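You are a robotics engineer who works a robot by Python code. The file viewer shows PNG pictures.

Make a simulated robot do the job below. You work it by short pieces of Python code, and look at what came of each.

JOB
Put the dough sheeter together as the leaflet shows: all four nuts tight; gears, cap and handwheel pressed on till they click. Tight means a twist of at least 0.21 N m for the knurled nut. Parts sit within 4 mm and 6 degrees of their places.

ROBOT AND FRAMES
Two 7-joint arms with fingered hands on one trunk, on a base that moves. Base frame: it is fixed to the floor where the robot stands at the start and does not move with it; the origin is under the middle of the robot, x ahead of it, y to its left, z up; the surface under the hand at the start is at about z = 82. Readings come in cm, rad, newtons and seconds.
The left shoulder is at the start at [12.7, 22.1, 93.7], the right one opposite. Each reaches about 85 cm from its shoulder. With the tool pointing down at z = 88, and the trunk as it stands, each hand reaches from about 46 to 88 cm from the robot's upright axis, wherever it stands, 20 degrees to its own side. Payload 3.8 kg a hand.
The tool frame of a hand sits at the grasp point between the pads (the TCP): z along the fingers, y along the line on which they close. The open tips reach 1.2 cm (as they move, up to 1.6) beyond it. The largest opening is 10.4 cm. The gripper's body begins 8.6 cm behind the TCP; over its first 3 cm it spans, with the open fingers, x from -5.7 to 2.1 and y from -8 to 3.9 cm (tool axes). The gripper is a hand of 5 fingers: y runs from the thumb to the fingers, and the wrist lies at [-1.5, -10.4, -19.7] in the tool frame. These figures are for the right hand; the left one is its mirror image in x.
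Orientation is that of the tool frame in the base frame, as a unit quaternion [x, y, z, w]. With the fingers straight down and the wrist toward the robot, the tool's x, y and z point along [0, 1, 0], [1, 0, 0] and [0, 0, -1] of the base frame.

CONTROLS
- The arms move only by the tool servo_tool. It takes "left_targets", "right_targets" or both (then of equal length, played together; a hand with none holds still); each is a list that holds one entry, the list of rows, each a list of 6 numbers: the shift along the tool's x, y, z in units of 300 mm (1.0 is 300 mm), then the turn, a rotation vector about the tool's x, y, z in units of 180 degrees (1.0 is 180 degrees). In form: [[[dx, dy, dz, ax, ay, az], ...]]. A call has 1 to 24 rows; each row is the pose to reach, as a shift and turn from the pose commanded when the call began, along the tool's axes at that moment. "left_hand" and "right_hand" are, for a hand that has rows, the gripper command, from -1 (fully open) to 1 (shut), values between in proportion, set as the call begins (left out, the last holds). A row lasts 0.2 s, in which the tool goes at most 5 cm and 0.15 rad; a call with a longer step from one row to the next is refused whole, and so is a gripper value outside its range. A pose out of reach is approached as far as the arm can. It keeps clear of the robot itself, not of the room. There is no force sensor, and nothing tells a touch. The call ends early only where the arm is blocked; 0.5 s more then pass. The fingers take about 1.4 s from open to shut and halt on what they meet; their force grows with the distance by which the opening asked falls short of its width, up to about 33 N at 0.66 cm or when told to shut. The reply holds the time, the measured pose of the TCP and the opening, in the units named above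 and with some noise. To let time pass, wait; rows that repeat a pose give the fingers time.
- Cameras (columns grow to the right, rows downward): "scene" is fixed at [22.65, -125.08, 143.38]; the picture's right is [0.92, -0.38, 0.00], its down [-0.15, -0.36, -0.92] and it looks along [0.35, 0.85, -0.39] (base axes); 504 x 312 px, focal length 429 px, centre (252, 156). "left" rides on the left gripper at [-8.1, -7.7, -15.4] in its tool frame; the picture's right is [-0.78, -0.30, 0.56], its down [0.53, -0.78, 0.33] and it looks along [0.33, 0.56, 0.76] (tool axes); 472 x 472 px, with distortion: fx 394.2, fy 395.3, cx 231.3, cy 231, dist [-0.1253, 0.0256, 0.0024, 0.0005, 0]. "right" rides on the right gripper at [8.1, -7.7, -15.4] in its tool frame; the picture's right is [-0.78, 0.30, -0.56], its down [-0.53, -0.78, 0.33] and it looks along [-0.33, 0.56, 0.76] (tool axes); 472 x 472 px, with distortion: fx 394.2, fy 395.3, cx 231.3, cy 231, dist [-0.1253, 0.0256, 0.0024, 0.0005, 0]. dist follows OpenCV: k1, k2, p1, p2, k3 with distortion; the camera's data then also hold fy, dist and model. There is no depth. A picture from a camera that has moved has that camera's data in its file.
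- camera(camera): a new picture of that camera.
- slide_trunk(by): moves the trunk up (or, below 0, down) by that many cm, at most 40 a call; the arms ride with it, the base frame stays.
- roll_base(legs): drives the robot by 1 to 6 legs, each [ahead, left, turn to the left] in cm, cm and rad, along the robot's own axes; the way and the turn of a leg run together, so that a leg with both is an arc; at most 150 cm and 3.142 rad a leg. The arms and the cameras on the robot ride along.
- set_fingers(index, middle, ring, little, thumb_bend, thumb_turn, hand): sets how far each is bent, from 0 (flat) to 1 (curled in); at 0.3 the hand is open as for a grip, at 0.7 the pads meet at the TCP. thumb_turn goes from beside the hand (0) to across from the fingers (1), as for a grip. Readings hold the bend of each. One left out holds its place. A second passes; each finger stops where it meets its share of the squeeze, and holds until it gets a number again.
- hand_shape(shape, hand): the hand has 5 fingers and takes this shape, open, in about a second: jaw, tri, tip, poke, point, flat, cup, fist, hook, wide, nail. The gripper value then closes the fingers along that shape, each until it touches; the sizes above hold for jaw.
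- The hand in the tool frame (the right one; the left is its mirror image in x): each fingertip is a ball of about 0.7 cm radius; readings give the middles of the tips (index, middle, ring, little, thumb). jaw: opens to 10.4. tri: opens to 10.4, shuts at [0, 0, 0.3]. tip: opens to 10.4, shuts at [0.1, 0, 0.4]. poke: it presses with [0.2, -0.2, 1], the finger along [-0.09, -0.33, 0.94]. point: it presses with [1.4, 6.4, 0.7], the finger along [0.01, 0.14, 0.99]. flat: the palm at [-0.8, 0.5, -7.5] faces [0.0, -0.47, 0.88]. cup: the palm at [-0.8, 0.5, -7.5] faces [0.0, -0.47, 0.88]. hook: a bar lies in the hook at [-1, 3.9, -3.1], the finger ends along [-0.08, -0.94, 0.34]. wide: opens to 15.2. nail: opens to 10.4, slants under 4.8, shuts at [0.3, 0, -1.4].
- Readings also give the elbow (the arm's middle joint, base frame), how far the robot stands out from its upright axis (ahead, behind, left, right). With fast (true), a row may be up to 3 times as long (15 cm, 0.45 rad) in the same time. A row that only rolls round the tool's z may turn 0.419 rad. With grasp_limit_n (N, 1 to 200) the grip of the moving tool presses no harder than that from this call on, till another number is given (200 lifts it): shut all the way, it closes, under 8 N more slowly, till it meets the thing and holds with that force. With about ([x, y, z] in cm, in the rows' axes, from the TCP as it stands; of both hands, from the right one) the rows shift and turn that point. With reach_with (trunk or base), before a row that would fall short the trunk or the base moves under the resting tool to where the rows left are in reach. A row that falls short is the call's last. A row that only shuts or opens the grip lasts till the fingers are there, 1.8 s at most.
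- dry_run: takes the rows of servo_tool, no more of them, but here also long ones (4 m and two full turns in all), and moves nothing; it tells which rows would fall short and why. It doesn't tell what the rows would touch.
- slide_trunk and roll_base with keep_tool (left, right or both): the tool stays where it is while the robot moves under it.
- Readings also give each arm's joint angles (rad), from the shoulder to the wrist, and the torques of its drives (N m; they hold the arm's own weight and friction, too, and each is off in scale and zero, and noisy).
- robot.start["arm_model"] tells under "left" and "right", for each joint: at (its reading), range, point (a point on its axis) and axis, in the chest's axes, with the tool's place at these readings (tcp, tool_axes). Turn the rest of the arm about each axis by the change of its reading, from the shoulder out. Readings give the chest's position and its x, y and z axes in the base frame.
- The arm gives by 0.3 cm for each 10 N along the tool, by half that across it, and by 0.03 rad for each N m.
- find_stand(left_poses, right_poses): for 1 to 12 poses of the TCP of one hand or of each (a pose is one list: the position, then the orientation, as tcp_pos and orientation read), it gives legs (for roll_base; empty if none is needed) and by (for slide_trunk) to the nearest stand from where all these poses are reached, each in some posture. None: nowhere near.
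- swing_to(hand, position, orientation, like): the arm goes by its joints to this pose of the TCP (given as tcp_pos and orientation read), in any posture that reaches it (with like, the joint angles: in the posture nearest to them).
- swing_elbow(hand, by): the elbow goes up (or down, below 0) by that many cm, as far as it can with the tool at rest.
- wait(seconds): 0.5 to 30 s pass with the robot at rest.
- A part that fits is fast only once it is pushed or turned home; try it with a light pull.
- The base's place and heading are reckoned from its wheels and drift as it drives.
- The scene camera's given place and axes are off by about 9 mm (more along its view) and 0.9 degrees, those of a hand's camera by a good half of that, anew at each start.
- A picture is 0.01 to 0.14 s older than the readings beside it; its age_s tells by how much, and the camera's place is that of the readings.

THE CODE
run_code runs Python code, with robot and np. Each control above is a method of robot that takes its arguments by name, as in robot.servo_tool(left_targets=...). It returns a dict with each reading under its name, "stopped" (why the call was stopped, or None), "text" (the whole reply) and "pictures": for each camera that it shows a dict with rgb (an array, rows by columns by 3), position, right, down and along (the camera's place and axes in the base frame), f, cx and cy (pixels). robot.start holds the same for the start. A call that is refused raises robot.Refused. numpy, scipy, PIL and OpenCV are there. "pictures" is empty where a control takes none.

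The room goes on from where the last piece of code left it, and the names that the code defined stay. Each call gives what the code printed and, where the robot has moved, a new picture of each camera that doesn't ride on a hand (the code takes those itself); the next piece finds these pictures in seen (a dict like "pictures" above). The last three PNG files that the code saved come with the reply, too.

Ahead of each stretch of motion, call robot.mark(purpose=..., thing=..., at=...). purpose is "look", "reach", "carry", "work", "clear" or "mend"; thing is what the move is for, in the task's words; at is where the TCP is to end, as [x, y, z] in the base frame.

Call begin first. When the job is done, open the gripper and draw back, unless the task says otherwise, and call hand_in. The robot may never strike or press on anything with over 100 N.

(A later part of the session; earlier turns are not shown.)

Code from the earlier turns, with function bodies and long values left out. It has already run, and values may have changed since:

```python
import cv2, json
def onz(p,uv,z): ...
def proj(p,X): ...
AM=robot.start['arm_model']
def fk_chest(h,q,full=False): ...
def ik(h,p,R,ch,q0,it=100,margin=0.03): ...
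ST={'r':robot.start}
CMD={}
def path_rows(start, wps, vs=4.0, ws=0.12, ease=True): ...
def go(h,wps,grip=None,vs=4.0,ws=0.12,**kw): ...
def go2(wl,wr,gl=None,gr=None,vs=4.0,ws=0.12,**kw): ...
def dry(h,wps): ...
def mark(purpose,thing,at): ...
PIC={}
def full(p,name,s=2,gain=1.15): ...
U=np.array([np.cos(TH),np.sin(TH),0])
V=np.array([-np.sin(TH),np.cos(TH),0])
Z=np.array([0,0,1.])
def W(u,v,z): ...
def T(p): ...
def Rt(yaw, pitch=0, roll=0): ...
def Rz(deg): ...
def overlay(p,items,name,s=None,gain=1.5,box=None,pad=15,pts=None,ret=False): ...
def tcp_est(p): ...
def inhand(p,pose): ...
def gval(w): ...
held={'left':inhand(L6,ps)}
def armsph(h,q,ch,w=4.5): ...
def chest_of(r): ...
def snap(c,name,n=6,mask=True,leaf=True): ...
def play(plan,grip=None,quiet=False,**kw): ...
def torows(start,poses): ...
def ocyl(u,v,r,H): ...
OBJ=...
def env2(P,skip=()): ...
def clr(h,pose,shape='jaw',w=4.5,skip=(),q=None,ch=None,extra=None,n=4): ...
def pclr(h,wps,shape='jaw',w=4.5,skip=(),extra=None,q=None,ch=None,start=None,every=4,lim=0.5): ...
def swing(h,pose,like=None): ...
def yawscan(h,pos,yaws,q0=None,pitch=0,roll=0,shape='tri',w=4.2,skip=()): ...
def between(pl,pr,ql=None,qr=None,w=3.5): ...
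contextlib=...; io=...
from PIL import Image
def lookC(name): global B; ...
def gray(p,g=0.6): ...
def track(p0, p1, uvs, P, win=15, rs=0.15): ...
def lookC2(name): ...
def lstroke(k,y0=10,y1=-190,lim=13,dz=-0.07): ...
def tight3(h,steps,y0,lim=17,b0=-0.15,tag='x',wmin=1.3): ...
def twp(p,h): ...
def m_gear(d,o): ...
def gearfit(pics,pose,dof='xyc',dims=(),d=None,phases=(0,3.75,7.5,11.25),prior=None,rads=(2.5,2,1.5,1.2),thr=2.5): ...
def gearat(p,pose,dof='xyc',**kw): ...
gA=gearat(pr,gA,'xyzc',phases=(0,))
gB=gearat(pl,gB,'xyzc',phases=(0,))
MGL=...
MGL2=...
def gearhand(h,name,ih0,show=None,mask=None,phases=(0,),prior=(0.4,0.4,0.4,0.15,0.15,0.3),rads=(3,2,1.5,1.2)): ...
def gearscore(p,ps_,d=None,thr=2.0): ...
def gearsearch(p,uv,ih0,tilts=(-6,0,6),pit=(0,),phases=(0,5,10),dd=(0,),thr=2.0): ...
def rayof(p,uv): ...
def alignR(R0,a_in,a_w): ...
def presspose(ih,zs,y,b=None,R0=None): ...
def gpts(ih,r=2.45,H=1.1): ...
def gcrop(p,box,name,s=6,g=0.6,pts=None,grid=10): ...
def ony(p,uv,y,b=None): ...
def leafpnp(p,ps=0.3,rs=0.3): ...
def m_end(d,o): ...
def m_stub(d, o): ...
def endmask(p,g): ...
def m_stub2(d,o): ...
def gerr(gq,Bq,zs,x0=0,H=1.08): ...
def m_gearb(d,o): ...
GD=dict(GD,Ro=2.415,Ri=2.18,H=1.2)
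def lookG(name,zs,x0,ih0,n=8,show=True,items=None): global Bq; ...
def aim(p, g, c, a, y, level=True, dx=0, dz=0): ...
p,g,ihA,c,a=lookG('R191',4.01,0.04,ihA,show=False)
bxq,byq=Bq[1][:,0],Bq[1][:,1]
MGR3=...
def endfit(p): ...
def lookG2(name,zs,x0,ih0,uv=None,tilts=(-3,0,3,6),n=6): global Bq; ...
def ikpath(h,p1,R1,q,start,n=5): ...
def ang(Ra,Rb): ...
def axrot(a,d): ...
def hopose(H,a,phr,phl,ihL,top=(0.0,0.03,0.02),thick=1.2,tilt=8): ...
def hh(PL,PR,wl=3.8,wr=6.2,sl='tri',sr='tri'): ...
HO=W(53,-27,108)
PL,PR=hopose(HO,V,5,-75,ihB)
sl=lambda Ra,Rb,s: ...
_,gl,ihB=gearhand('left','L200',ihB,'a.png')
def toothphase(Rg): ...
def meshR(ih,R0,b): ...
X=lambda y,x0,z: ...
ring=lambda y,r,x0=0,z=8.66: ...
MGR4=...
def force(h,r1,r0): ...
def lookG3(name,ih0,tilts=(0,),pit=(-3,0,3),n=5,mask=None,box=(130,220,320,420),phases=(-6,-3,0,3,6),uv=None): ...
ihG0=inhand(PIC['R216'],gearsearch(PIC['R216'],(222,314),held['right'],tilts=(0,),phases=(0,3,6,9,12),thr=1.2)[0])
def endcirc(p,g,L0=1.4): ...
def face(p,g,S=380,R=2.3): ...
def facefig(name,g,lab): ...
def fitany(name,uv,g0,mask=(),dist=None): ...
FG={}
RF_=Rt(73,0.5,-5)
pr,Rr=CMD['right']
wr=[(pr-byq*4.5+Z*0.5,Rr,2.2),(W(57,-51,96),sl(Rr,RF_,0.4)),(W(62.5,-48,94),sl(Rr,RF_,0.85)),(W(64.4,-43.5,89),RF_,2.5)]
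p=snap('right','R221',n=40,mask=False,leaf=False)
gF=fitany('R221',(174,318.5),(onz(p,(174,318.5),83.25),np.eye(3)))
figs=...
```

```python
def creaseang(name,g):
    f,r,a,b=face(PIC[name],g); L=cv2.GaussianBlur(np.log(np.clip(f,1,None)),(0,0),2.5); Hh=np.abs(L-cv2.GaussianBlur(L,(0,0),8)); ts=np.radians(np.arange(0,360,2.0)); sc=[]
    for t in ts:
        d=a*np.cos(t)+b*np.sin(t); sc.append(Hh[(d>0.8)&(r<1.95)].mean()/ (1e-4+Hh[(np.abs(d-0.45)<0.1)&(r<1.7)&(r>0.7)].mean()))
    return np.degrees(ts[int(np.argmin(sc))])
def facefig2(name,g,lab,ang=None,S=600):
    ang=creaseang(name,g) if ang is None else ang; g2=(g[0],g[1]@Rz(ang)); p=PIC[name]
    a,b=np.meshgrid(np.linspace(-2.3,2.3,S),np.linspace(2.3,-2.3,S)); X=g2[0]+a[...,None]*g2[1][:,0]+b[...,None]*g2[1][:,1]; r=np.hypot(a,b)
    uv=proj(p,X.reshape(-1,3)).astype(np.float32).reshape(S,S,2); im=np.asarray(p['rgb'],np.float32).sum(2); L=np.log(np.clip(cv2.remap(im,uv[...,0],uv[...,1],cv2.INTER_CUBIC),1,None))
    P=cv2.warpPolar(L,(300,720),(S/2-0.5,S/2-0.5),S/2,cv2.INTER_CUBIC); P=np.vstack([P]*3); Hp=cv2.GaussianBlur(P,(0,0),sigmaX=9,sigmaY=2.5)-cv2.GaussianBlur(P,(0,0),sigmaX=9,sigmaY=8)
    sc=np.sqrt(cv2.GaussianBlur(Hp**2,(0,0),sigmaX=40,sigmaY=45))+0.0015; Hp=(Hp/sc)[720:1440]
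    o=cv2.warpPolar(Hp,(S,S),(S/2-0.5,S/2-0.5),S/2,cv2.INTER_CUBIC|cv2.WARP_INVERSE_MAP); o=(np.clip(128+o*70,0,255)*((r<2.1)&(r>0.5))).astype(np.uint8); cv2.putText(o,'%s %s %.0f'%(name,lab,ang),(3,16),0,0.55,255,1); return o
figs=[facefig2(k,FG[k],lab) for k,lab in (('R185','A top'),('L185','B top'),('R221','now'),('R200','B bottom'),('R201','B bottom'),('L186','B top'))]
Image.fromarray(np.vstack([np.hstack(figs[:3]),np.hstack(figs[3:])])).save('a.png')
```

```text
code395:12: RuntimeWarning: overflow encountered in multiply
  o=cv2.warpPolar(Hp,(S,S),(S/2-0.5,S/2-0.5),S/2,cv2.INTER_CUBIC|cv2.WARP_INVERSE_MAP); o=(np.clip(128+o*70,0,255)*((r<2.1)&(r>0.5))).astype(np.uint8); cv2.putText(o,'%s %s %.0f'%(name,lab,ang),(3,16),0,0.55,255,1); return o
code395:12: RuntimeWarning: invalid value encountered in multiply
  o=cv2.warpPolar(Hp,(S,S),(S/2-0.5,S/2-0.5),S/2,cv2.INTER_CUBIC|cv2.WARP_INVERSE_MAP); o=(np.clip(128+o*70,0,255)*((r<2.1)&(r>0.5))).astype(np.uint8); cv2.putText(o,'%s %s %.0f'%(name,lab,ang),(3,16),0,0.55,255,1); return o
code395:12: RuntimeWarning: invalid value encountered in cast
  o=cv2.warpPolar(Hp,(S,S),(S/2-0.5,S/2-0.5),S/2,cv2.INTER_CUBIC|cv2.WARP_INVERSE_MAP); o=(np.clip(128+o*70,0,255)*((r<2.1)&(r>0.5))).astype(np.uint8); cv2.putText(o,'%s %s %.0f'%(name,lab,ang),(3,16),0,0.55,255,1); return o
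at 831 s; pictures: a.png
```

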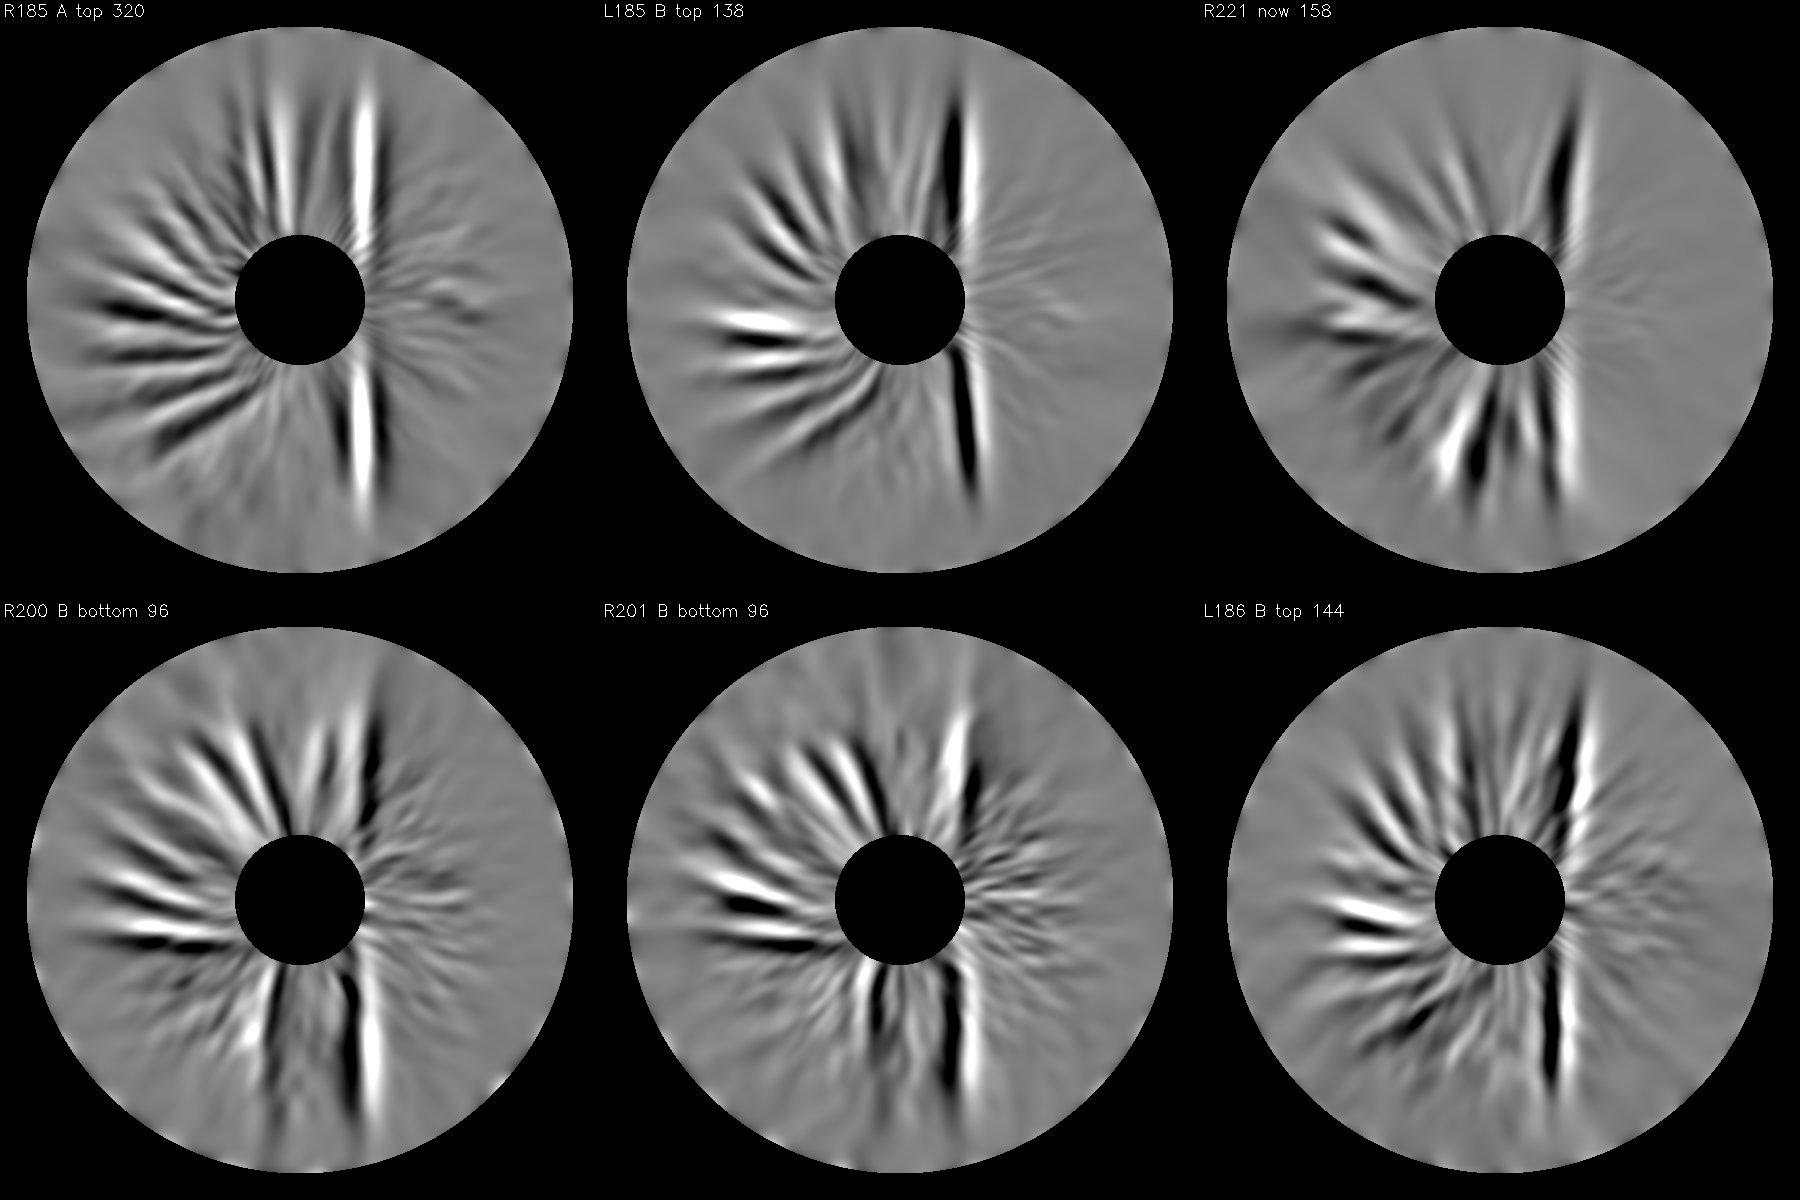

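```python
def cmap(name,g,ang=0,S=240):
    p=PIC[name]; R=g[1]@Rz(ang); a,b=np.meshgrid(np.linspace(-2.3,2.3,S),np.linspace(2.3,-2.3,S)); X=g[0]+a[...,None]*R[:,0]+b[...,None]*R[:,1]; r=np.hypot(a,b)
    uv=proj(p,X.reshape(-1,3)).astype(np.float32).reshape(S,S,2); im=np.asarray(p['rgb'],np.float32).sum(2); L=np.log(np.clip(cv2.remap(im,uv[...,0],uv[...,1],cv2.INTER_CUBIC),1,None))
    L=cv2.GaussianBlur(L,(0,0),2.0); gy,gx=np.gradient(L); gyy,gxy=np.gradient(gy); _,gxx=np.gradient(gx)
    tx,ty=-b/np.maximum(r,1e-3),-a/np.maximum(r,1e-3); E=np.abs(gxx*tx*tx+2*gxy*tx*ty+gyy*ty*ty)
    m=((r>0.65)&(r<1.85)).astype(np.float32); mk=cv2.remap(cv2.dilate(p['mask'],np.ones((5,5),np.uint8)).astype(np.float32),uv[...,0],uv[...,1],cv2.INTER_LINEAR); m*=mk<0.01
    E=E/(cv2.GaussianBlur(E*m,(0,0),22)/(cv2.GaussianBlur(m,(0,0),22)+1e-3)+0.3*E[m>0].mean()); return np.clip(E,0,3)*m,m
def ccorr(A,ma,Bm,mb,sel=1):
    m=(ma*mb*sel)>0; return np.corrcoef(A[m],Bm[m])[0,1]
FG['R170']=fitany('R170',(141,283.3),(gA[0]+Z*0.15,np.eye(3))); FG['L182']=fitany('L182',(283,306),(gB[0]+Z*0.15,np.eye(3)))
def fitih(name,uv,ih,mask):
    p=PIC[name]; t,R=tcp_est(p); return fitany(name,uv,(t+R@ih[0],R@ih[1]),mask)
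for k in ('L187','L199','L200'): FG[k]=fitih(k,(245,311),ihB,MGL2)
FG['R187']=fitih('R187',(223,320),ihA,MGR3); FG['R188']=fitih('R188',(222,320),ihA,MGR3)
for k in ('R203','R204','R206'): FG[k]=fitih(k,(226,315),held['right'],MGR4)
for k in ('R215','R216'): FG[k]=fitih(k,(222,314),ihG0,MGR4)
def stack(keys):
    a0=15*round(creaseang(keys[0],FG[keys[0]])/15); A,m=cmap(keys[0],FG[keys[0]],a0); SA,Sm=A.copy(),m.copy()
    for k in keys[1:]:
        c=[(ccorr(SA/np.maximum(Sm,1),Sm,*cmap(k,FG[k],an)),an) for an in range(0,360,15)]; c.sort(reverse=True); A,m=cmap(k,FG[k],c[0][1]); SA+=A; Sm+=m; print(k,np.round(c[:2],2).tolist(),end='; ')
    print(); return SA/np.maximum(Sm,1),(Sm>0)*1.0
with contextlib.redirect_stdout(io.StringIO()): pass
TOP=stack(['L185','L186','L182','L187','L199','L200','R185','R186','R170','R187','R188']); BOT=stack(['R200','R201','R203','R204','R206','R215','R216'])
res={}
for nm,Tm in (('top',TOP),('bottom',BOT)):
    c=sorted([(ccorr(*Tm,*cmap('R221',FG['R221'],an)),an) for an in range(0,360,15)],reverse=True); print(nm,np.round(c[:3],2).tolist()); res[nm]=cmap('R221',FG['R221'],c[0][1])[0]
im=np.hstack([TOP[0]*1.4,res['top'],BOT[0]*1.4,res['bottom']]); Image.fromarray(np.clip(im*100,0,255).astype(np.uint8)).resize((1920,480),Image.BICUBIC).save('a.png')
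```

```text
score 91.7 uvz [ 69.26 -58.76  83.31] yaw -12.82 zaxis [-0.003  0.002  1.   ] | pos [ 1.46  3.48 10.48] x [-0.114  0.993  0.02 ] z [-0.21  -0.004 -0.978]
score 89.4 uvz [92.66  4.2  83.26] yaw -1.98 zaxis [-0.005  0.003  1.   ] | pos [1.72 3.14 9.73] x [0.785 0.599 0.156] z [ 0.173  0.029 -0.984]
score 49.0 uvz [91.07  4.38 87.69] yaw -0.33 zaxis [-0.005 -0.006  1.   ] | pos [-0.09 -0.2   0.05] x [0.781 0.618 0.092] z [ 0.101  0.02  -0.995]
score 49.1 uvz [91.03  4.39 87.69] yaw 0.59 zaxis [-0.009 -0.006  1.   ] | pos [-0.11 -0.23  0.05] x [0.791 0.605 0.089] z [ 0.098  0.018 -0.995]
score 42.6 uvz [ 53.21 -26.33 108.23] yaw 0.41 zaxis [-0.007  1.    -0.001] | pos [-0.1  -0.22  0.13] x [0.802 0.592 0.08 ] z [ 0.091  0.011 -0.996]
score 50.6 uvz [ 67.71 -58.41  87.45] yaw -12.30 zaxis [ 0.01  -0.05   0.999] | pos [ 0.05 -0.35  0.12] x [-0.099  0.993  0.063] z [-0.225  0.039 -0.974]
score 51.7 uvz [ 53.92 -46.86  87.44] yaw -5.71 zaxis [-0.097 -0.995 -0.019] | pos [ 0.04 -0.33  0.2 ] x [0.163 0.987 0.008] z [-0.244  0.048 -0.969]
score 42.4 uvz [ 53.28 -27.55 108.28] yaw 0.80 zaxis [ 0.017 -1.    -0.006] | pos [ 0.07 -0.12  0.01] x [ 0.47   0.881 -0.056] z [-0.146  0.016 -0.989]
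score 42.7 uvz [ 54.16 -46.5   92.36] yaw -6.60 zaxis [-0.117 -0.993  0.005] | pos [ 0.06 -0.11  0.02] x [ 0.464  0.884 -0.059] z [-0.143  0.008 -0.99 ]
score 37.1 uvz [ 54.4  -45.14  92.26] yaw -5.79 zaxis [-0.101 -0.995  0.001] | pos [ 0.07 -0.13 -0.01] x [ 0.672  0.734 -0.092] z [-0.146  0.01  -0.989]
score 39.7 uvz [ 54.39 -45.55  92.36] yaw -5.82 zaxis [-0.105 -0.994  0.008] | pos [ 0.15 -0.14  0.14] x [ 0.458  0.887 -0.063] z [-0.142  0.003 -0.99 ]
score 40.6 uvz [ 54.56 -44.16  92.29] yaw -4.99 zaxis [-0.096 -0.995  0.017] | pos [ 0.17 -0.13  0.12] x [ 0.49   0.87  -0.054] z [-0.129  0.011 -0.992]
L186 [[0.79, 135.0], [0.16, 150.0]]; L182 [[0.75, 135.0], [0.2, 0.0]]; L187 [[0.8, 135.0], [0.13, 120.0]]; L199 [[0.82, 135.0], [0.12, 120.0]]; L200 [[0.32, 135.0], [0.16, 150.0]]; R185 [[0.63, 315.0], [0.2, 180.0]]; R186 [[0.6, 330.0], [0.16, 210.0]]; R170 [[0.71, 330.0], [0.21, 315.0]]; R187 [[0.67, 330.0], [0.18, 315.0]]; R188 [[0.23, 315.0], [0.16, 195.0]]; 
R201 [[0.62, 90.0], [0.13, 195.0]]; R203 [[0.68, 75.0], [0.12, 60.0]]; R204 [[0.44, 75.0], [0.1, 180.0]]; R206 [[0.55, 60.0], [0.09, 165.0]]; R215 [[0.57, 75.0], [0.09, 300.0]]; R216 [[0.54, 75.0], [0.1, 315.0]]; 
top [[0.49, 150.0], [0.18, 15.0], [0.17, 270.0]]
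bottom [[0.49, 150.0], [0.12, 270.0], [0.11, 15.0]]
at 831 s; pictures: a.png
```

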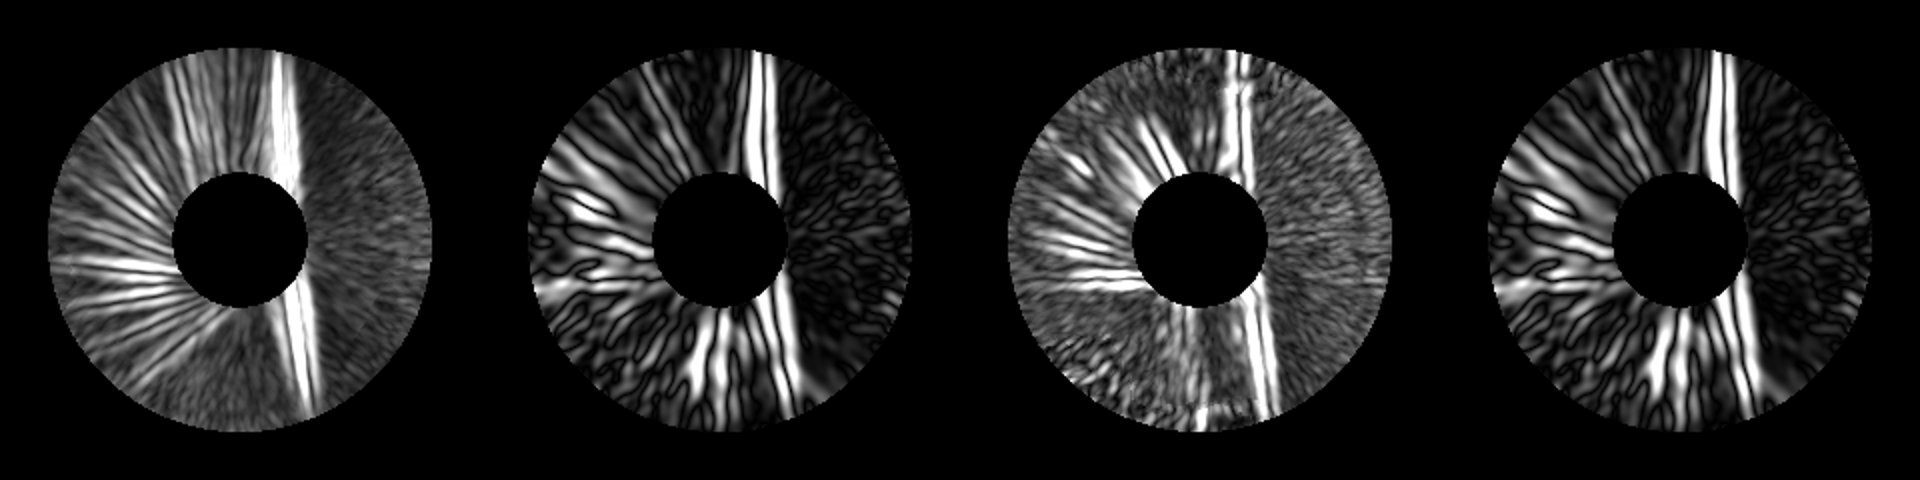

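```python
a_,b_=np.meshgrid(np.linspace(-2.3,2.3,240),np.linspace(2.3,-2.3,240)); SEL=(a_<0.2-0.08*b_)*1.0
def which(k,g=None):
    g=g or FG[k]; c=max((ccorr(TOP[0]+BOT[0],TOP[1],*cmap(k,g,an)),an) for an in range(0,360,15)); A,m=cmap(k,g,c[1])
    print(k,'ang',c[1],'top %.2f bottom %.2f'%(ccorr(*TOP,A,m,SEL),ccorr(*BOT,A,m,SEL))); return A
for k in ['L185','L182','L200','R185','R186','R170','R187','R188','R200','R201','R204','R216','R221']: which(k)
```

```text
L185 ang 135 top 0.80 bottom 0.13
L182 ang 135 top 0.59 bottom 0.10
L200 ang 135 top 0.45 bottom 0.06
R185 ang 315 top 0.70 bottom 0.07
R186 ang 330 top 0.59 bottom 0.06
R170 ang 330 top 0.71 bottom 0.02
R187 ang 330 top 0.63 bottom 0.04
R188 ang 315 top 0.35 bottom 0.12
R200 ang 90 top 0.12 bottom 0.77
R201 ang 90 top 0.13 bottom 0.78
R204 ang 75 top 0.10 bottom 0.68
R216 ang 75 top 0.05 bottom 0.62
R221 ang 150 top 0.00 bottom 0.30
at 831 s; pictures: none, as the robot has not moved
```

```python
OBJ['cap']=ocyl(66.5,-25.5,0.9,2.0) if 'cap' not in OBJ else OBJ['cap']
qL=np.array(ST['r']['left_joint angles']); q=qL
for P_,R_ in ((W(70,0,103),Rt(-50)),(W(63,-15,104),Rt(-90)),(W(64,-38,102),Rt(-110))):
    q,e=ikpath('left',P_,R_,q,(fk_chest('left',q,True)[0]@chest_of(ST['r'])[1].T+chest_of(ST['r'])[0],chest_of(ST['r'])[1]@fk_chest('left',q,True)[1]))
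print(q.round(2),e)
for rl in (0,-6,-10):
    for pt in (0,):
        print('roll',rl); yawscan('left',W(65.05,-42.97,83.25),[-95,-105,-115,-125],q0=q,roll=rl,pitch=pt,w=6.2,skip=('table',))
```

```text
[-1.    2.42  1.22  1.73  2.3  -0.69 -0.81] 0.4057638448906948
roll 0
-95 e 0.530 jm 0.00 [-1.15  2.57  0.97  1.71  2.03 -0.26 -0.47] [(1.4, 'barB', 'cam'), (2.2, 'nLB', 'j7'), (2.5, 'wood', 'cam')]
-105 e 0.560 jm 0.00 [-1.15  2.57  0.97  1.69  2.29 -0.31 -0.86] [(1.4, 'barB', 'cam'), (2.4, 'nLB', 'j7'), (3.1, 'rods', 'j7')]
-115 e 0.596 jm 0.00 [-1.15  2.57  0.97  1.67  2.44 -0.37 -1.14] [(1.6, 'barB', 'cam'), (2.6, 'nLB', 'j7'), (2.9, 'plate', 'tip')]
-125 e 0.638 jm 0.00 [-1.15  2.57  0.98  1.65  2.52 -0.45 -1.35] [(2.3, 'plate', 'tip'), (2.6, 'barB', 'cam'), (2.7, 'wedge', 'tip')]
roll -6
-95 e 0.555 jm 0.00 [-1.15  2.57  0.96  1.68  2.24 -0.29 -0.61] [(2.1, 'barB', 'cam'), (2.4, 'leaflet', 'curled'), (2.4, 'nLB', 'j7')]
-105 e 0.594 jm 0.00 [-1.15  2.57  0.97  1.66  2.42 -0.35 -0.92] [(2.3, 'barB', 'cam'), (2.6, 'nLB', 'j7'), (2.7, 'leaflet', 'curled')]
-115 e 0.638 jm 0.00 [-1.15  2.57  0.97  1.65  2.51 -0.42 -1.15] [(2.8, 'nLB', 'j7'), (2.9, 'plate', 'tip'), (3.0, 'barB', 'cam')]
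-125 e 0.690 jm 0.00 [-1.15  2.57  1.01  1.66  2.41 -0.48 -1.18] [(2.2, 'plate', 'tip'), (2.8, 'wedge', 'tip'), (3.0, 'leaflet', 'tip')]
roll -10
-95 e 0.574 jm 0.00 [-1.15  2.57  0.96  1.67  2.36 -0.31 -0.69] [(2.0, 'leaflet', 'curled'), (2.5, 'nLB', 'j7'), (2.6, 'barB', 'cam')]
-105 e 0.618 jm 0.00 [-1.15  2.57  0.97  1.65  2.5  -0.38 -0.95] [(2.4, 'leaflet', 'curled'), (2.7, 'nLB', 'j7'), (3.1, 'barB', 'cam')]
-115 e 0.668 jm 0.00 [-1.15  2.57  0.98  1.63  2.54 -0.46 -1.13] [(2.6, 'leaflet', 'curled'), (2.9, 'plate', 'tip'), (3.0, 'nLB', 'j7')]
-125 e 0.724 jm 0.00 [-1.15  2.57  1.01  1.65  2.44 -0.51 -1.16] [(2.2, 'plate', 'tip'), (2.8, 'wedge', 'tip'), (3.0, 'leaflet', 'tip')]
at 831 s; pictures: none, as the robot has not moved
```

```python
RLp=Rt(-112,0.5,-7); gT=W(65.05,-42.97,83.25)
def dryfull(h,wps):
    rows=path_rows(CMD[h],wps,8,0.3); r=robot.dry_run(**{h+'_targets':[[[float(x) for x in row] for row in torows(CMD[h],rows)]]}); print(len(rows),r['text'].split('fingertips')[0])
dryfull('left',[(W(70,0,102),Rt(-50)),(W(63,-15,103),Rt(-90)),(W(64.5,-38,101),RLp),(gT,RLp)])
dryfull('left',[(W(68,2,102),Rt(-70,0,-20)),(W(58,-12,104),Rt(-100,0,-30)),(W(63,-36,102),RLp),(gT,RLp)])
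print(AM['left']['range'])
```

```text
11 left hand would fall short: row 8, 9, 10, 11 (row 8: joint 1, 2 at its end (1 is at the shoulder); short by 7.5 cm and 0.14 rad; another posture of the arm reaches the last pose; with reach_with the robot looks for a place from which the rows are in reach)
left 
13 left hand would fall short: row 9, 10, 11, 12, 13 (row 9: joint 1, 2 at its end (1 is at the shoulder); short by 1.1 cm and 0.017 rad; another posture of the arm reaches the last pose; with reach_with the robot looks for a place from which the rows are in reach)
left 
[[-1.15192, 2.96706], [-0.40143, 2.56563], [-2.56563, 2.56563], [0.03491, 2.51327], [-2.86234, 2.86234], [-2.00713, 2.00713], [-3.00197, 3.00197]]
at 831 s; pictures: scene
```

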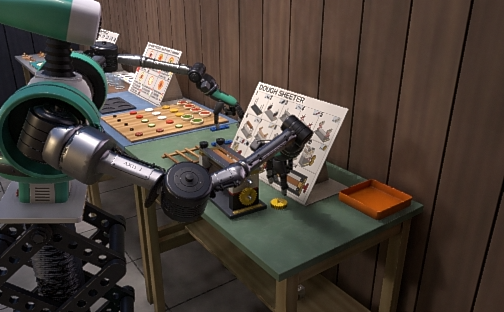

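```python
ch=chest_of(ST['r']); qL=np.array(ST['r']['left_joint angles'])
for q1 in np.arange(1.0,1.8,0.1):
    q=qL.copy(); q[1]=q1; ax=fk_chest('left',q,True)[3]; print('%.1f %.2f'%(q1,np.degrees(np.arccos(abs(ax[0]@ax[2])))),end=' | ')
print()
def fkw(h,q): p,R=fk_chest(h,q,True)[:2]; return ch[0]+ch[1]@p,ch[1]@R
def swingsim(qa,qb,h='left',w=6.2,n=11,verbose=True):
    mn=99
    for s in np.linspace(0,1,n):
        q=qa+(qb-qa)*s; A,ra,na=armsph(h,q,ch,w); c=sorted([(round(float((v-ra).min()),1),k,na[int((v-ra).argmin())]) for k,v in env2(A).items()])[:2]; mn=min(mn,c[0][0])
        if verbose: print('%.1f'%s,T(fkw(h,q)[0]).round(0),'elbow',T(ch[0]+ch[1]@fk_chest(h,q,True)[2][3]).round(0),c)
    return mn
for Pa,Ra,Pb,Rb in ((W(68,4,103),Rt(-45),W(62,-12,105),Rt(-85)),(W(66,2,103),Rt(-50),W(62,-25,106),Rt(-100))):
    qa,ea=ikpath('left',Pa,Ra,qL,CMD['left']); qb,eb=ik('left',Pb,Rb,ch,np.array([1.9,1.0,-1.75,1.9,1.8,-0.9,-0.3]),margin=0.15); print(qa.round(2),ea,qb.round(2),eb); swingsim(qa,qb)
```

```text
1.0 32.69 | 1.1 26.96 | 1.2 21.23 | 1.3 15.50 | 1.4 9.76 | 1.5 4.01 | 1.6 1.56 | 1.7 7.38 | 
[-0.56  1.46  1.02  2.01  1.67 -1.24 -0.06] 3.3881944977401366e-05 [ 2.06  1.28 -1.63  1.98  2.03 -1.18 -0.43] 1.741654600005581e-05
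0.0 [ 68.   4. 103.] elbow [ 36.  31. 112.] [(11.7, 'leaflet', 'hand'), (17.4, 'wedge', 'hand')]
0.1 [ 68.   3. 103.] elbow [ 37.  31. 111.] [(10.7, 'leaflet', 'hand'), (16.5, 'wedge', 'hand')]
0.2 [ 67.   1. 102.] elbow [ 38.  30. 111.] [(9.8, 'leaflet', 'hand'), (15.4, 'wedge', 'hand')]
0.3 [ 66.  -2. 102.] elbow [ 39.  30. 110.] [(9.4, 'leaflet', 'hand'), (13.8, 'wedge', 'hand')]
0.4 [ 66.  -4. 103.] elbow [ 40.  29. 110.] [(9.6, 'leaflet', 'hand'), (12.5, 'wedge', 'hand')]
0.5 [ 65.  -6. 103.] elbow [ 41.  28. 110.] [(10.6, 'leaflet', 'hand'), (12.0, 'nLB', 'hand')]
0.6 [ 64.  -9. 103.] elbow [ 42.  27. 111.] [(10.1, 'nLB', 'hand'), (10.9, 'rods', 'hand')]
0.7 [ 63. -10. 104.] elbow [ 44.  27. 112.] [(8.8, 'nLB', 'hand'), (9.5, 'rods', 'hand')]
0.8 [ 63. -12. 104.] elbow [ 44.  26. 113.] [(8.1, 'nLB', 'hand'), (8.7, 'rods', 'hand')]
0.9 [ 62. -12. 105.] elbow [ 45.  26. 115.] [(7.9, 'nLB', 'hand'), (8.4, 'rods', 'hand')]
1.0 [ 62. -12. 105.] elbow [ 45.  25. 118.] [(8.1, 'nLB', 'hand'), (8.6, 'rods', 'hand')]
[-0.56  1.46  1.02  2.07  1.7  -1.24 -0.09] 3.420823478929357e-05 [ 2.    0.83 -1.6   1.69  2.11 -1.17 -0.55] 2.395792853787343e-05
0.0 [ 66.   2. 103.] elbow [ 36.  31. 112.] [(11.6, 'leaflet', 'hand'), (17.1, 'wedge', 'hand')]
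0.1 [ 66.   2. 102.] elbow [ 36.  31. 110.] [(10.9, 'leaflet', 'hand'), (16.7, 'wedge', 'hand')]
0.2 [ 66.   0. 101.] elbow [ 37.  30. 108.] [(9.7, 'leaflet', 'hand'), (15.0, 'wedge', 'hand')]
0.3 [ 66.  -3. 101.] elbow [ 38.  29. 106.] [(8.4, 'leaflet', 'hand'), (12.4, 'wedge', 'hand')]
0.4 [ 66.  -7. 101.] elbow [ 41.  27. 105.] [(8.5, 'leaflet', 'hand'), (10.3, 'wedge', 'hand')]
0.5 [ 65. -11. 102.] elbow [ 43.  25. 105.] [(8.7, 'nLB', 'hand'), (9.5, 'rods', 'hand')]
0.6 [ 64. -16. 103.] elbow [ 46.  23. 106.] [(7.2, 'nLB', 'hand'), (7.7, 'rods', 'hand')]
0.7 [ 63. -20. 104.] elbow [ 49.  20. 108.] [(6.3, 'nLB', 'hand'), (6.9, 'rods', 'hand')]
0.8 [ 62. -23. 105.] elbow [ 51.  18. 111.] [(6.2, 'nLB', 'hand'), (6.4, 'rods', 'hand')]
0.9 [ 61. -25. 105.] elbow [ 52.  16. 115.] [(7.0, 'nLB', 'hand'), (7.1, 'rods', 'hand')]
1.0 [ 62. -25. 106.] elbow [ 52.  15. 120.] [(8.1, 'nLB', 'hand'), (8.3, 'rods', 'hand')]
at 831 s; pictures: none, as the robot has not moved
```

```python
pr,Rr=CMD['right']; RH=PR[1]
wr=[(W(62.5,-48,95),sl(Rr,RH,0.15)),(W(57,-53,100),sl(Rr,RH,0.6)),(W(50,-52,104),RH)]
wl=[(W(73,3,97),Rt(-33)),(W(68,4,103),Rt(-45))]
pclr('right',wr,'tri',6.2,every=6); dryfull('right',wr)
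mark('mend','second gear (left hand fetches it, so that the hand-over turns it over)',W(65,-43,83.3))
go2(wl,wr,vs=3.5,ws=0.13)
qa=np.array(ST['r']['left_joint angles']); Pb=(W(62,-12,105),Rt(-85)); qb,eb=ik('left',*Pb,chest_of(ST['r']),np.array([1.95,1.25,-1.6,1.98,2.0,-1.15,-0.43]),margin=0.15); print(qb.round(2)); ch=chest_of(ST['r'])
if swingsim(qa,qb,verbose=False)>5: swing('left',Pb,like=qb)
```

```text
[ 63.9 -44.6  90.5] [(3.6, 'nRB', 'palm'), (4.4, 'barB', 'palm'), (4.6, 'rods', 'palm')] e 0.000 jm 0.58
[ 61.  -49.4  96.4] [(5.5, 'barB', 'tip'), (5.5, 'nRB', 'tip'), (5.7, 'stack', 'tip')] e 0.000 jm 0.43
[ 58.  -52.1  99.1] [(8.3, 'nRB', 'tip'), (8.8, 'barB', 'tip'), (9.2, 'rods', 'tip')] e 0.000 jm 0.42
[ 54.2 -52.6 101.6] [(10.3, 'nRB', 'tip'), (11.0, 'barB', 'tip'), (11.1, 'wood', 'tip')] e 0.000 jm 0.60
[ 50. -52. 104.] [(11.6, 'nRF', 'tip'), (11.7, 'nRB', 'tip'), (11.9, 'wood', 'tip')] e 0.000 jm 0.32
q [ 0.6   1.17 -0.41  1.66  2.54 -1.08  0.2 ]
7 every row is in reach
right 
left uvz [ 67.97   3.92 103.16] d [-0.03 -0.08  0.16] drot [ 0.2  0.1 -0. ] yaw -45.0 z [-0.  0. -1.] w 6.22 q [-0.53  1.47  1.    2.    1.67 -1.24 -0.06] elb [ 36.  31. 113.] t 834.4
right uvz [ 49.85 -52.21 103.98] d [-0.15 -0.21 -0.02] drot [-0.  -0.1  0. ] yaw 0.0 z [-0.01  0.99 -0.14] w 6.2 q [ 0.62  1.18 -0.43  1.66  2.56 -1.08  0.18] elb [  8. -65. 104.] t 834.4
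[ 2.    1.28 -1.56  1.97  2.01 -1.2  -0.43]
None []
left uvz [ 62.   -12.02 105.1 ] d [ 0.   -0.02  0.1 ] drot [-0.3 -0.2  0. ] yaw -85.0 z [ 0.   -0.01 -1.  ] w 6.22 q [ 1.88  1.28 -1.44  1.97  1.98 -1.21 -0.42] elb [ 45.  25. 117.] t 839.2
at 839 s; pictures: scene
```

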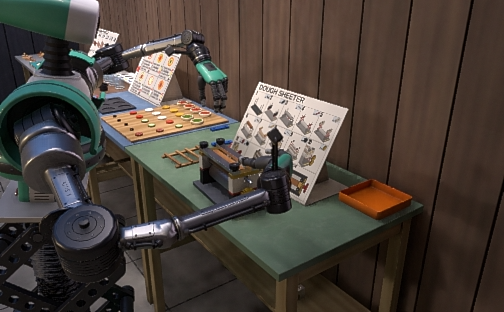

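```python
gT=gF[0].copy(); tL=gT-RLp@np.array([0,0.0,0.37]); tL[2]=83.25
wl=[(W(65,-27,102),Rt(-100,0,-3)),(W(66,-41,96),RLp),(tL+Z*3.5+U*0.3,RLp,3.0)]
q=pclr('left',wl+[(tL,RLp)],'tri',6.2,every=3,skip=('table',)); dryfull('left',wl+[(tL,RLp)])
ihB0=(np.array([0,-0.2,0.1]),np.c_[[0.99,0,0.12],[0,-1,0],[-0.12,0,-0.99]]); ihB0=(ihB0[0],RLp.T@np.eye(3))
PL2,PR2=hopose(HO,V,5,-75,ihB0); print(ang(RLp,PL2[1]))
back=[(tL+Z*8+U*0.7,RLp),(W(64,-38,103),sl(RLp,PL2[1],0.15)),(W(58,-30,108),sl(RLp,PL2[1],0.6)),PL2]
dryfull('left',wl+[(tL,RLp)]+back)
print(between((W(66,-41,96),RLp),CMD['right'])[:3],between((tL,RLp),CMD['right'])[:3])
pl=snap('left','L222',n=8,mask=False,leaf=False); full(pl,'b.png',2,1.3)
```

```text
[ 62.4 -13.9 104.6] [(7.1, 'nLB', 'tip'), (7.5, 'rods', 'tip'), (8.5, 'barB', 'tip')] e 0.000 jm 0.58
[ 63.5 -19.5 103.5] [(5.9, 'nLB', 'tip'), (6.3, 'rods', 'tip'), (7.3, 'barB', 'tip')] e 0.000 jm 0.73
[ 64.6 -25.1 102.4] [(5.7, 'nLB', 'tip'), (6.3, 'rods', 'tip'), (6.7, 'barB', 'tip')] e 0.000 jm 0.80
[ 65.3 -30.5 100.5] [(5.7, 'barB', 'tip'), (6.9, 'nLB', 'tip'), (7.1, 'nRB', 'tip')] e 0.000 jm 0.78
[ 65.6 -35.8  98.2] [(4.2, 'nRB', 'tip'), (4.8, 'barB', 'tip'), (5.2, 'rods', 'tip')] e 0.000 jm 0.74
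[ 66. -41.  96.] [(5.3, 'barB', 'tip'), (5.3, 'stack', 'tip'), (5.4, 'nRB', 'tip')] e 0.000 jm 0.47
[ 65.5 -42.5  89.1] [(5.2, 'leaflet', 'curled'), (5.6, 'nRB', 'palm'), (5.6, 'stack', 'tip')] e 0.000 jm 0.38
[ 65.1 -43.   83.2] [(2.8, 'leaflet', 'curled'), (3.0, 'barB', 'cam'), (3.1, 'plate', 'tip')] e 0.000 jm 0.27
q [ 1.51 -0.13 -1.5   0.34  2.08 -1.26 -1.24]
9 every row is in reach
left 
95.80107896790128
19 every row is in reach
left 
(12.7, 'hand', 'hand') (14.8, 'hand', 'hand')
at 839 s; pictures: scene, b.png
```

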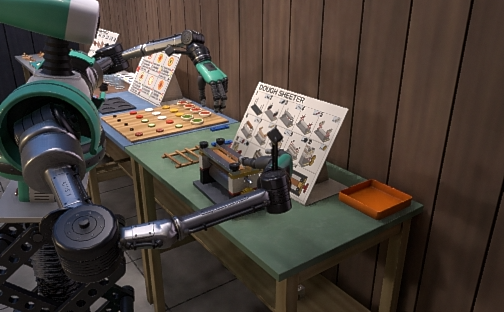

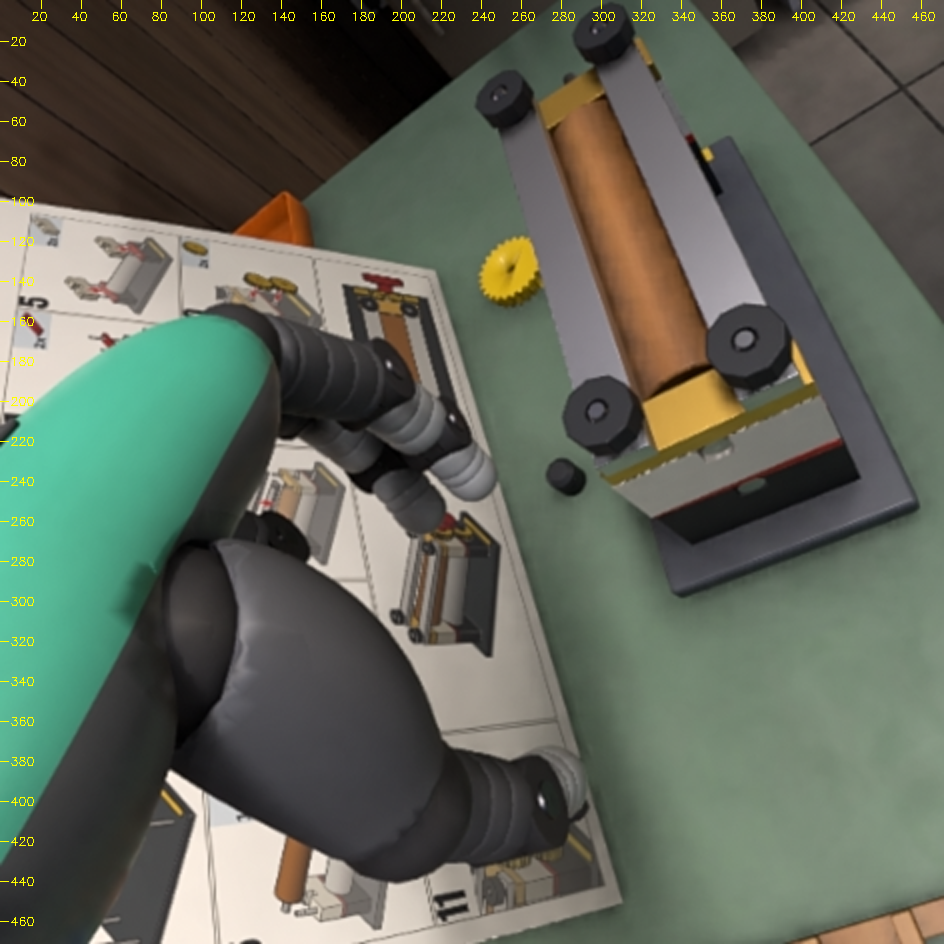

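```python
RLp=Rt(-107,1.0,-7); tL=gT-RLp@np.array([0,0.0,0.37]); tL[2]=83.25
wl=[(W(65,-27,102),Rt(-100,0,-3)),(W(66,-41,96),RLp),(tL+Z*3.5+U*0.2,RLp,3.0)]
print(clr('left',(tL,RLp),'tri',6.2,('table',),np.array([1.51,-0.13,-1.5,0.5,2.08,-1.26,-1.24])))
go('left',wl,vs=4.0,ws=0.13)
p=snap('left','L223',n=20,mask=False,leaf=False); full(p,'b.png',2,1.3)
g=fitany('L223',np.array(proj(p,gT)).ravel(),gF); FG['L223']=g; which('L223'); print(T(CMD['left'][0]-tcp_est(p)[0]).round(2))
```

```text
([(2.5, 'barB', 'cam'), (2.6, 'leaflet', 'curled'), (3.4, 'plate', 'tip'), (3.6, 'wedge', 'tip')], array([ 1.49953949e+00,  1.87041571e-03, -1.52251128e+00,  5.82996973e-01,
        2.05593584e+00, -1.14304225e+00, -1.06939674e+00]), np.float64(7.120843642105736e-05))
left uvz [ 65.52 -42.88  86.6 ] d [ 0.22  0.09 -0.15] drot [ 0.2 -0.2 -0. ] yaw -107.0 z [-0.12  0.02 -0.99] w 6.22 q [ 1.57  0.03 -1.53  0.64  2.07 -1.17 -1.01] elb [ 52.  -8. 110.] t 842.1
score 37.3 uvz [ 65.06 -42.8   83.63] yaw -9.09 zaxis [-0.041 -0.126  0.991] | pos [-0.24  0.05  3.07] x [ 0.98  -0.138 -0.14 ] z [-0.12   0.147 -0.982]
L223 ang 150 top 0.09 bottom 0.23
[-0.36 -0.09  0.1 ]
at 842 s; pictures: scene, b.png
```

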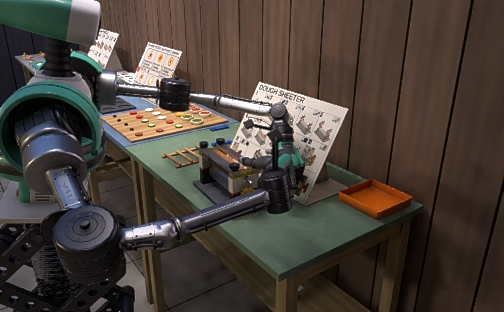

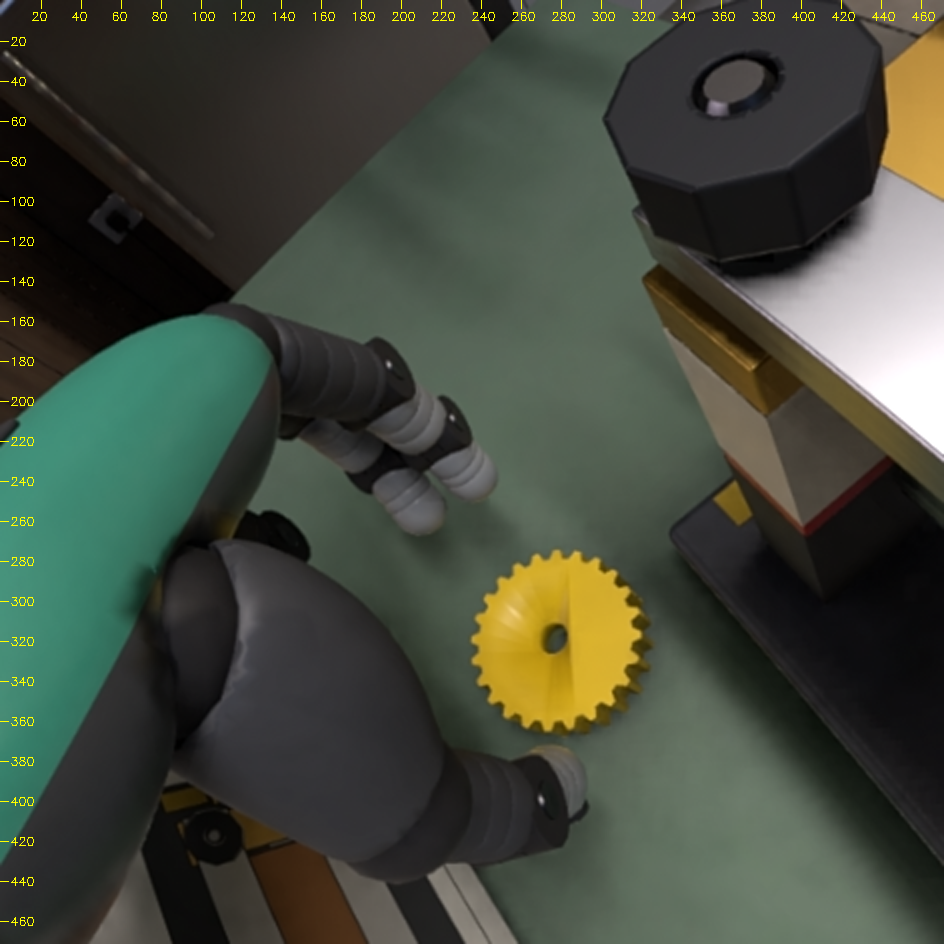

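```python
g=fitany('L223',(277,318.5),gF); FG['L223']=g; which('L223'); t,R=tcp_est(p); print(T(t).round(2))
overlay(p,[(m_gear,GD,g)],'a.png',gain=1.3,box=(225,262,335,378),s=8)
```

```text
score 94.2 uvz [ 65.22 -42.86  83.21] yaw -12.34 zaxis [-0.003  0.005  1.   ] | pos [-0.02  0.05  3.47] x [ 0.989 -0.082 -0.123] z [-0.122  0.011 -0.992]
L223 ang 150 top -0.02 bottom 0.38
[ 65.66 -42.89  86.65]
at 842 s; pictures: a.png
```

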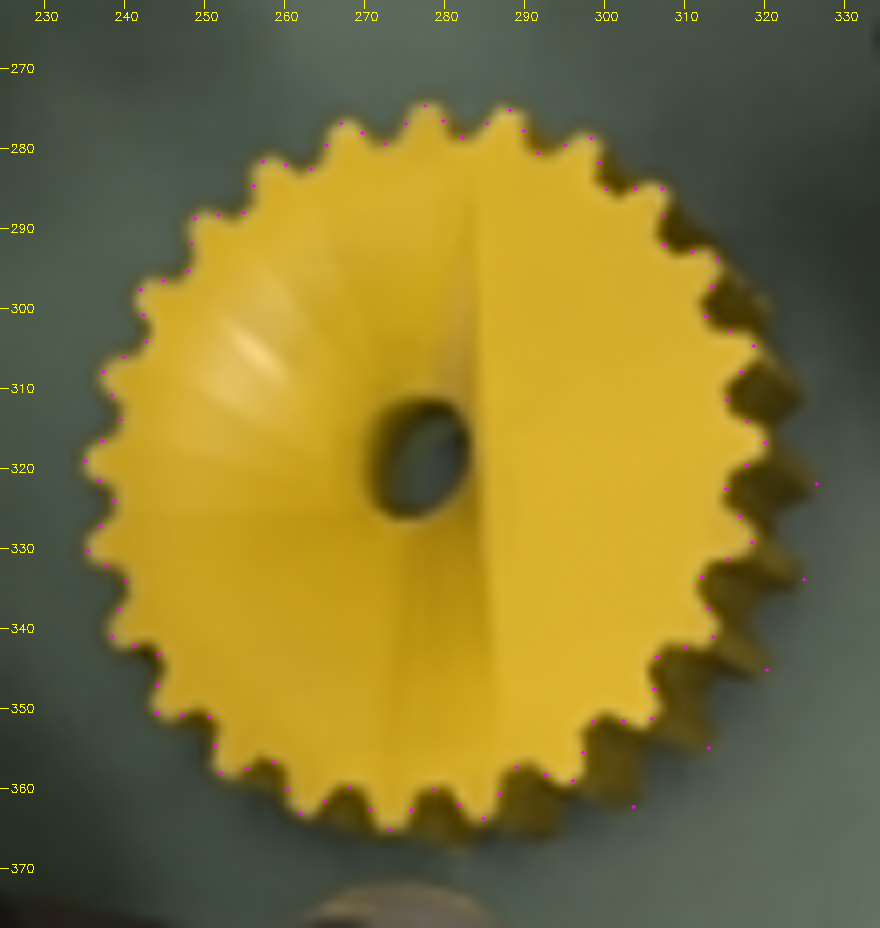

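```python
import inspect
ihg=inhand(PIC['L223'],FG['L223'])
p,g,ih=gearhand('left','L224',ihg,show='a.png',mask=MGL)
print(T(g[0]),T(tcp_est(p)[0]),T(CMD['left'][0]))
full(p,'b.png')
s=snap('scene','S224'); full(s,'c.png',s=2)
print(ST['r']['left_fingertips'],ST['r']['left_gripper_width'])
```

```text
gear uvz [ 65.21 -42.86  83.21] yaw -12.35 zaxis [-0.003  0.004  1.   ] {} score 94.4
left pos [-0.02  0.05  3.47] x [ 0.989 -0.082 -0.123] z [-0.122  0.011 -0.992] w 6.22
[ 65.21486571 -42.85986755  83.21125521] [ 65.66069164 -42.88814502  86.64821254] [ 65.29698587 -42.97362285  86.75      ]
[[-0.8, 3.81, 0.4], [0.95, 3.71, 0.42], [2.51, -0.85, -5.44], [3.65, -0.95, -6.26], [0.11, -3.84, 0.31]] 6.22
at 842 s; pictures: a.png, b.png, c.png
```

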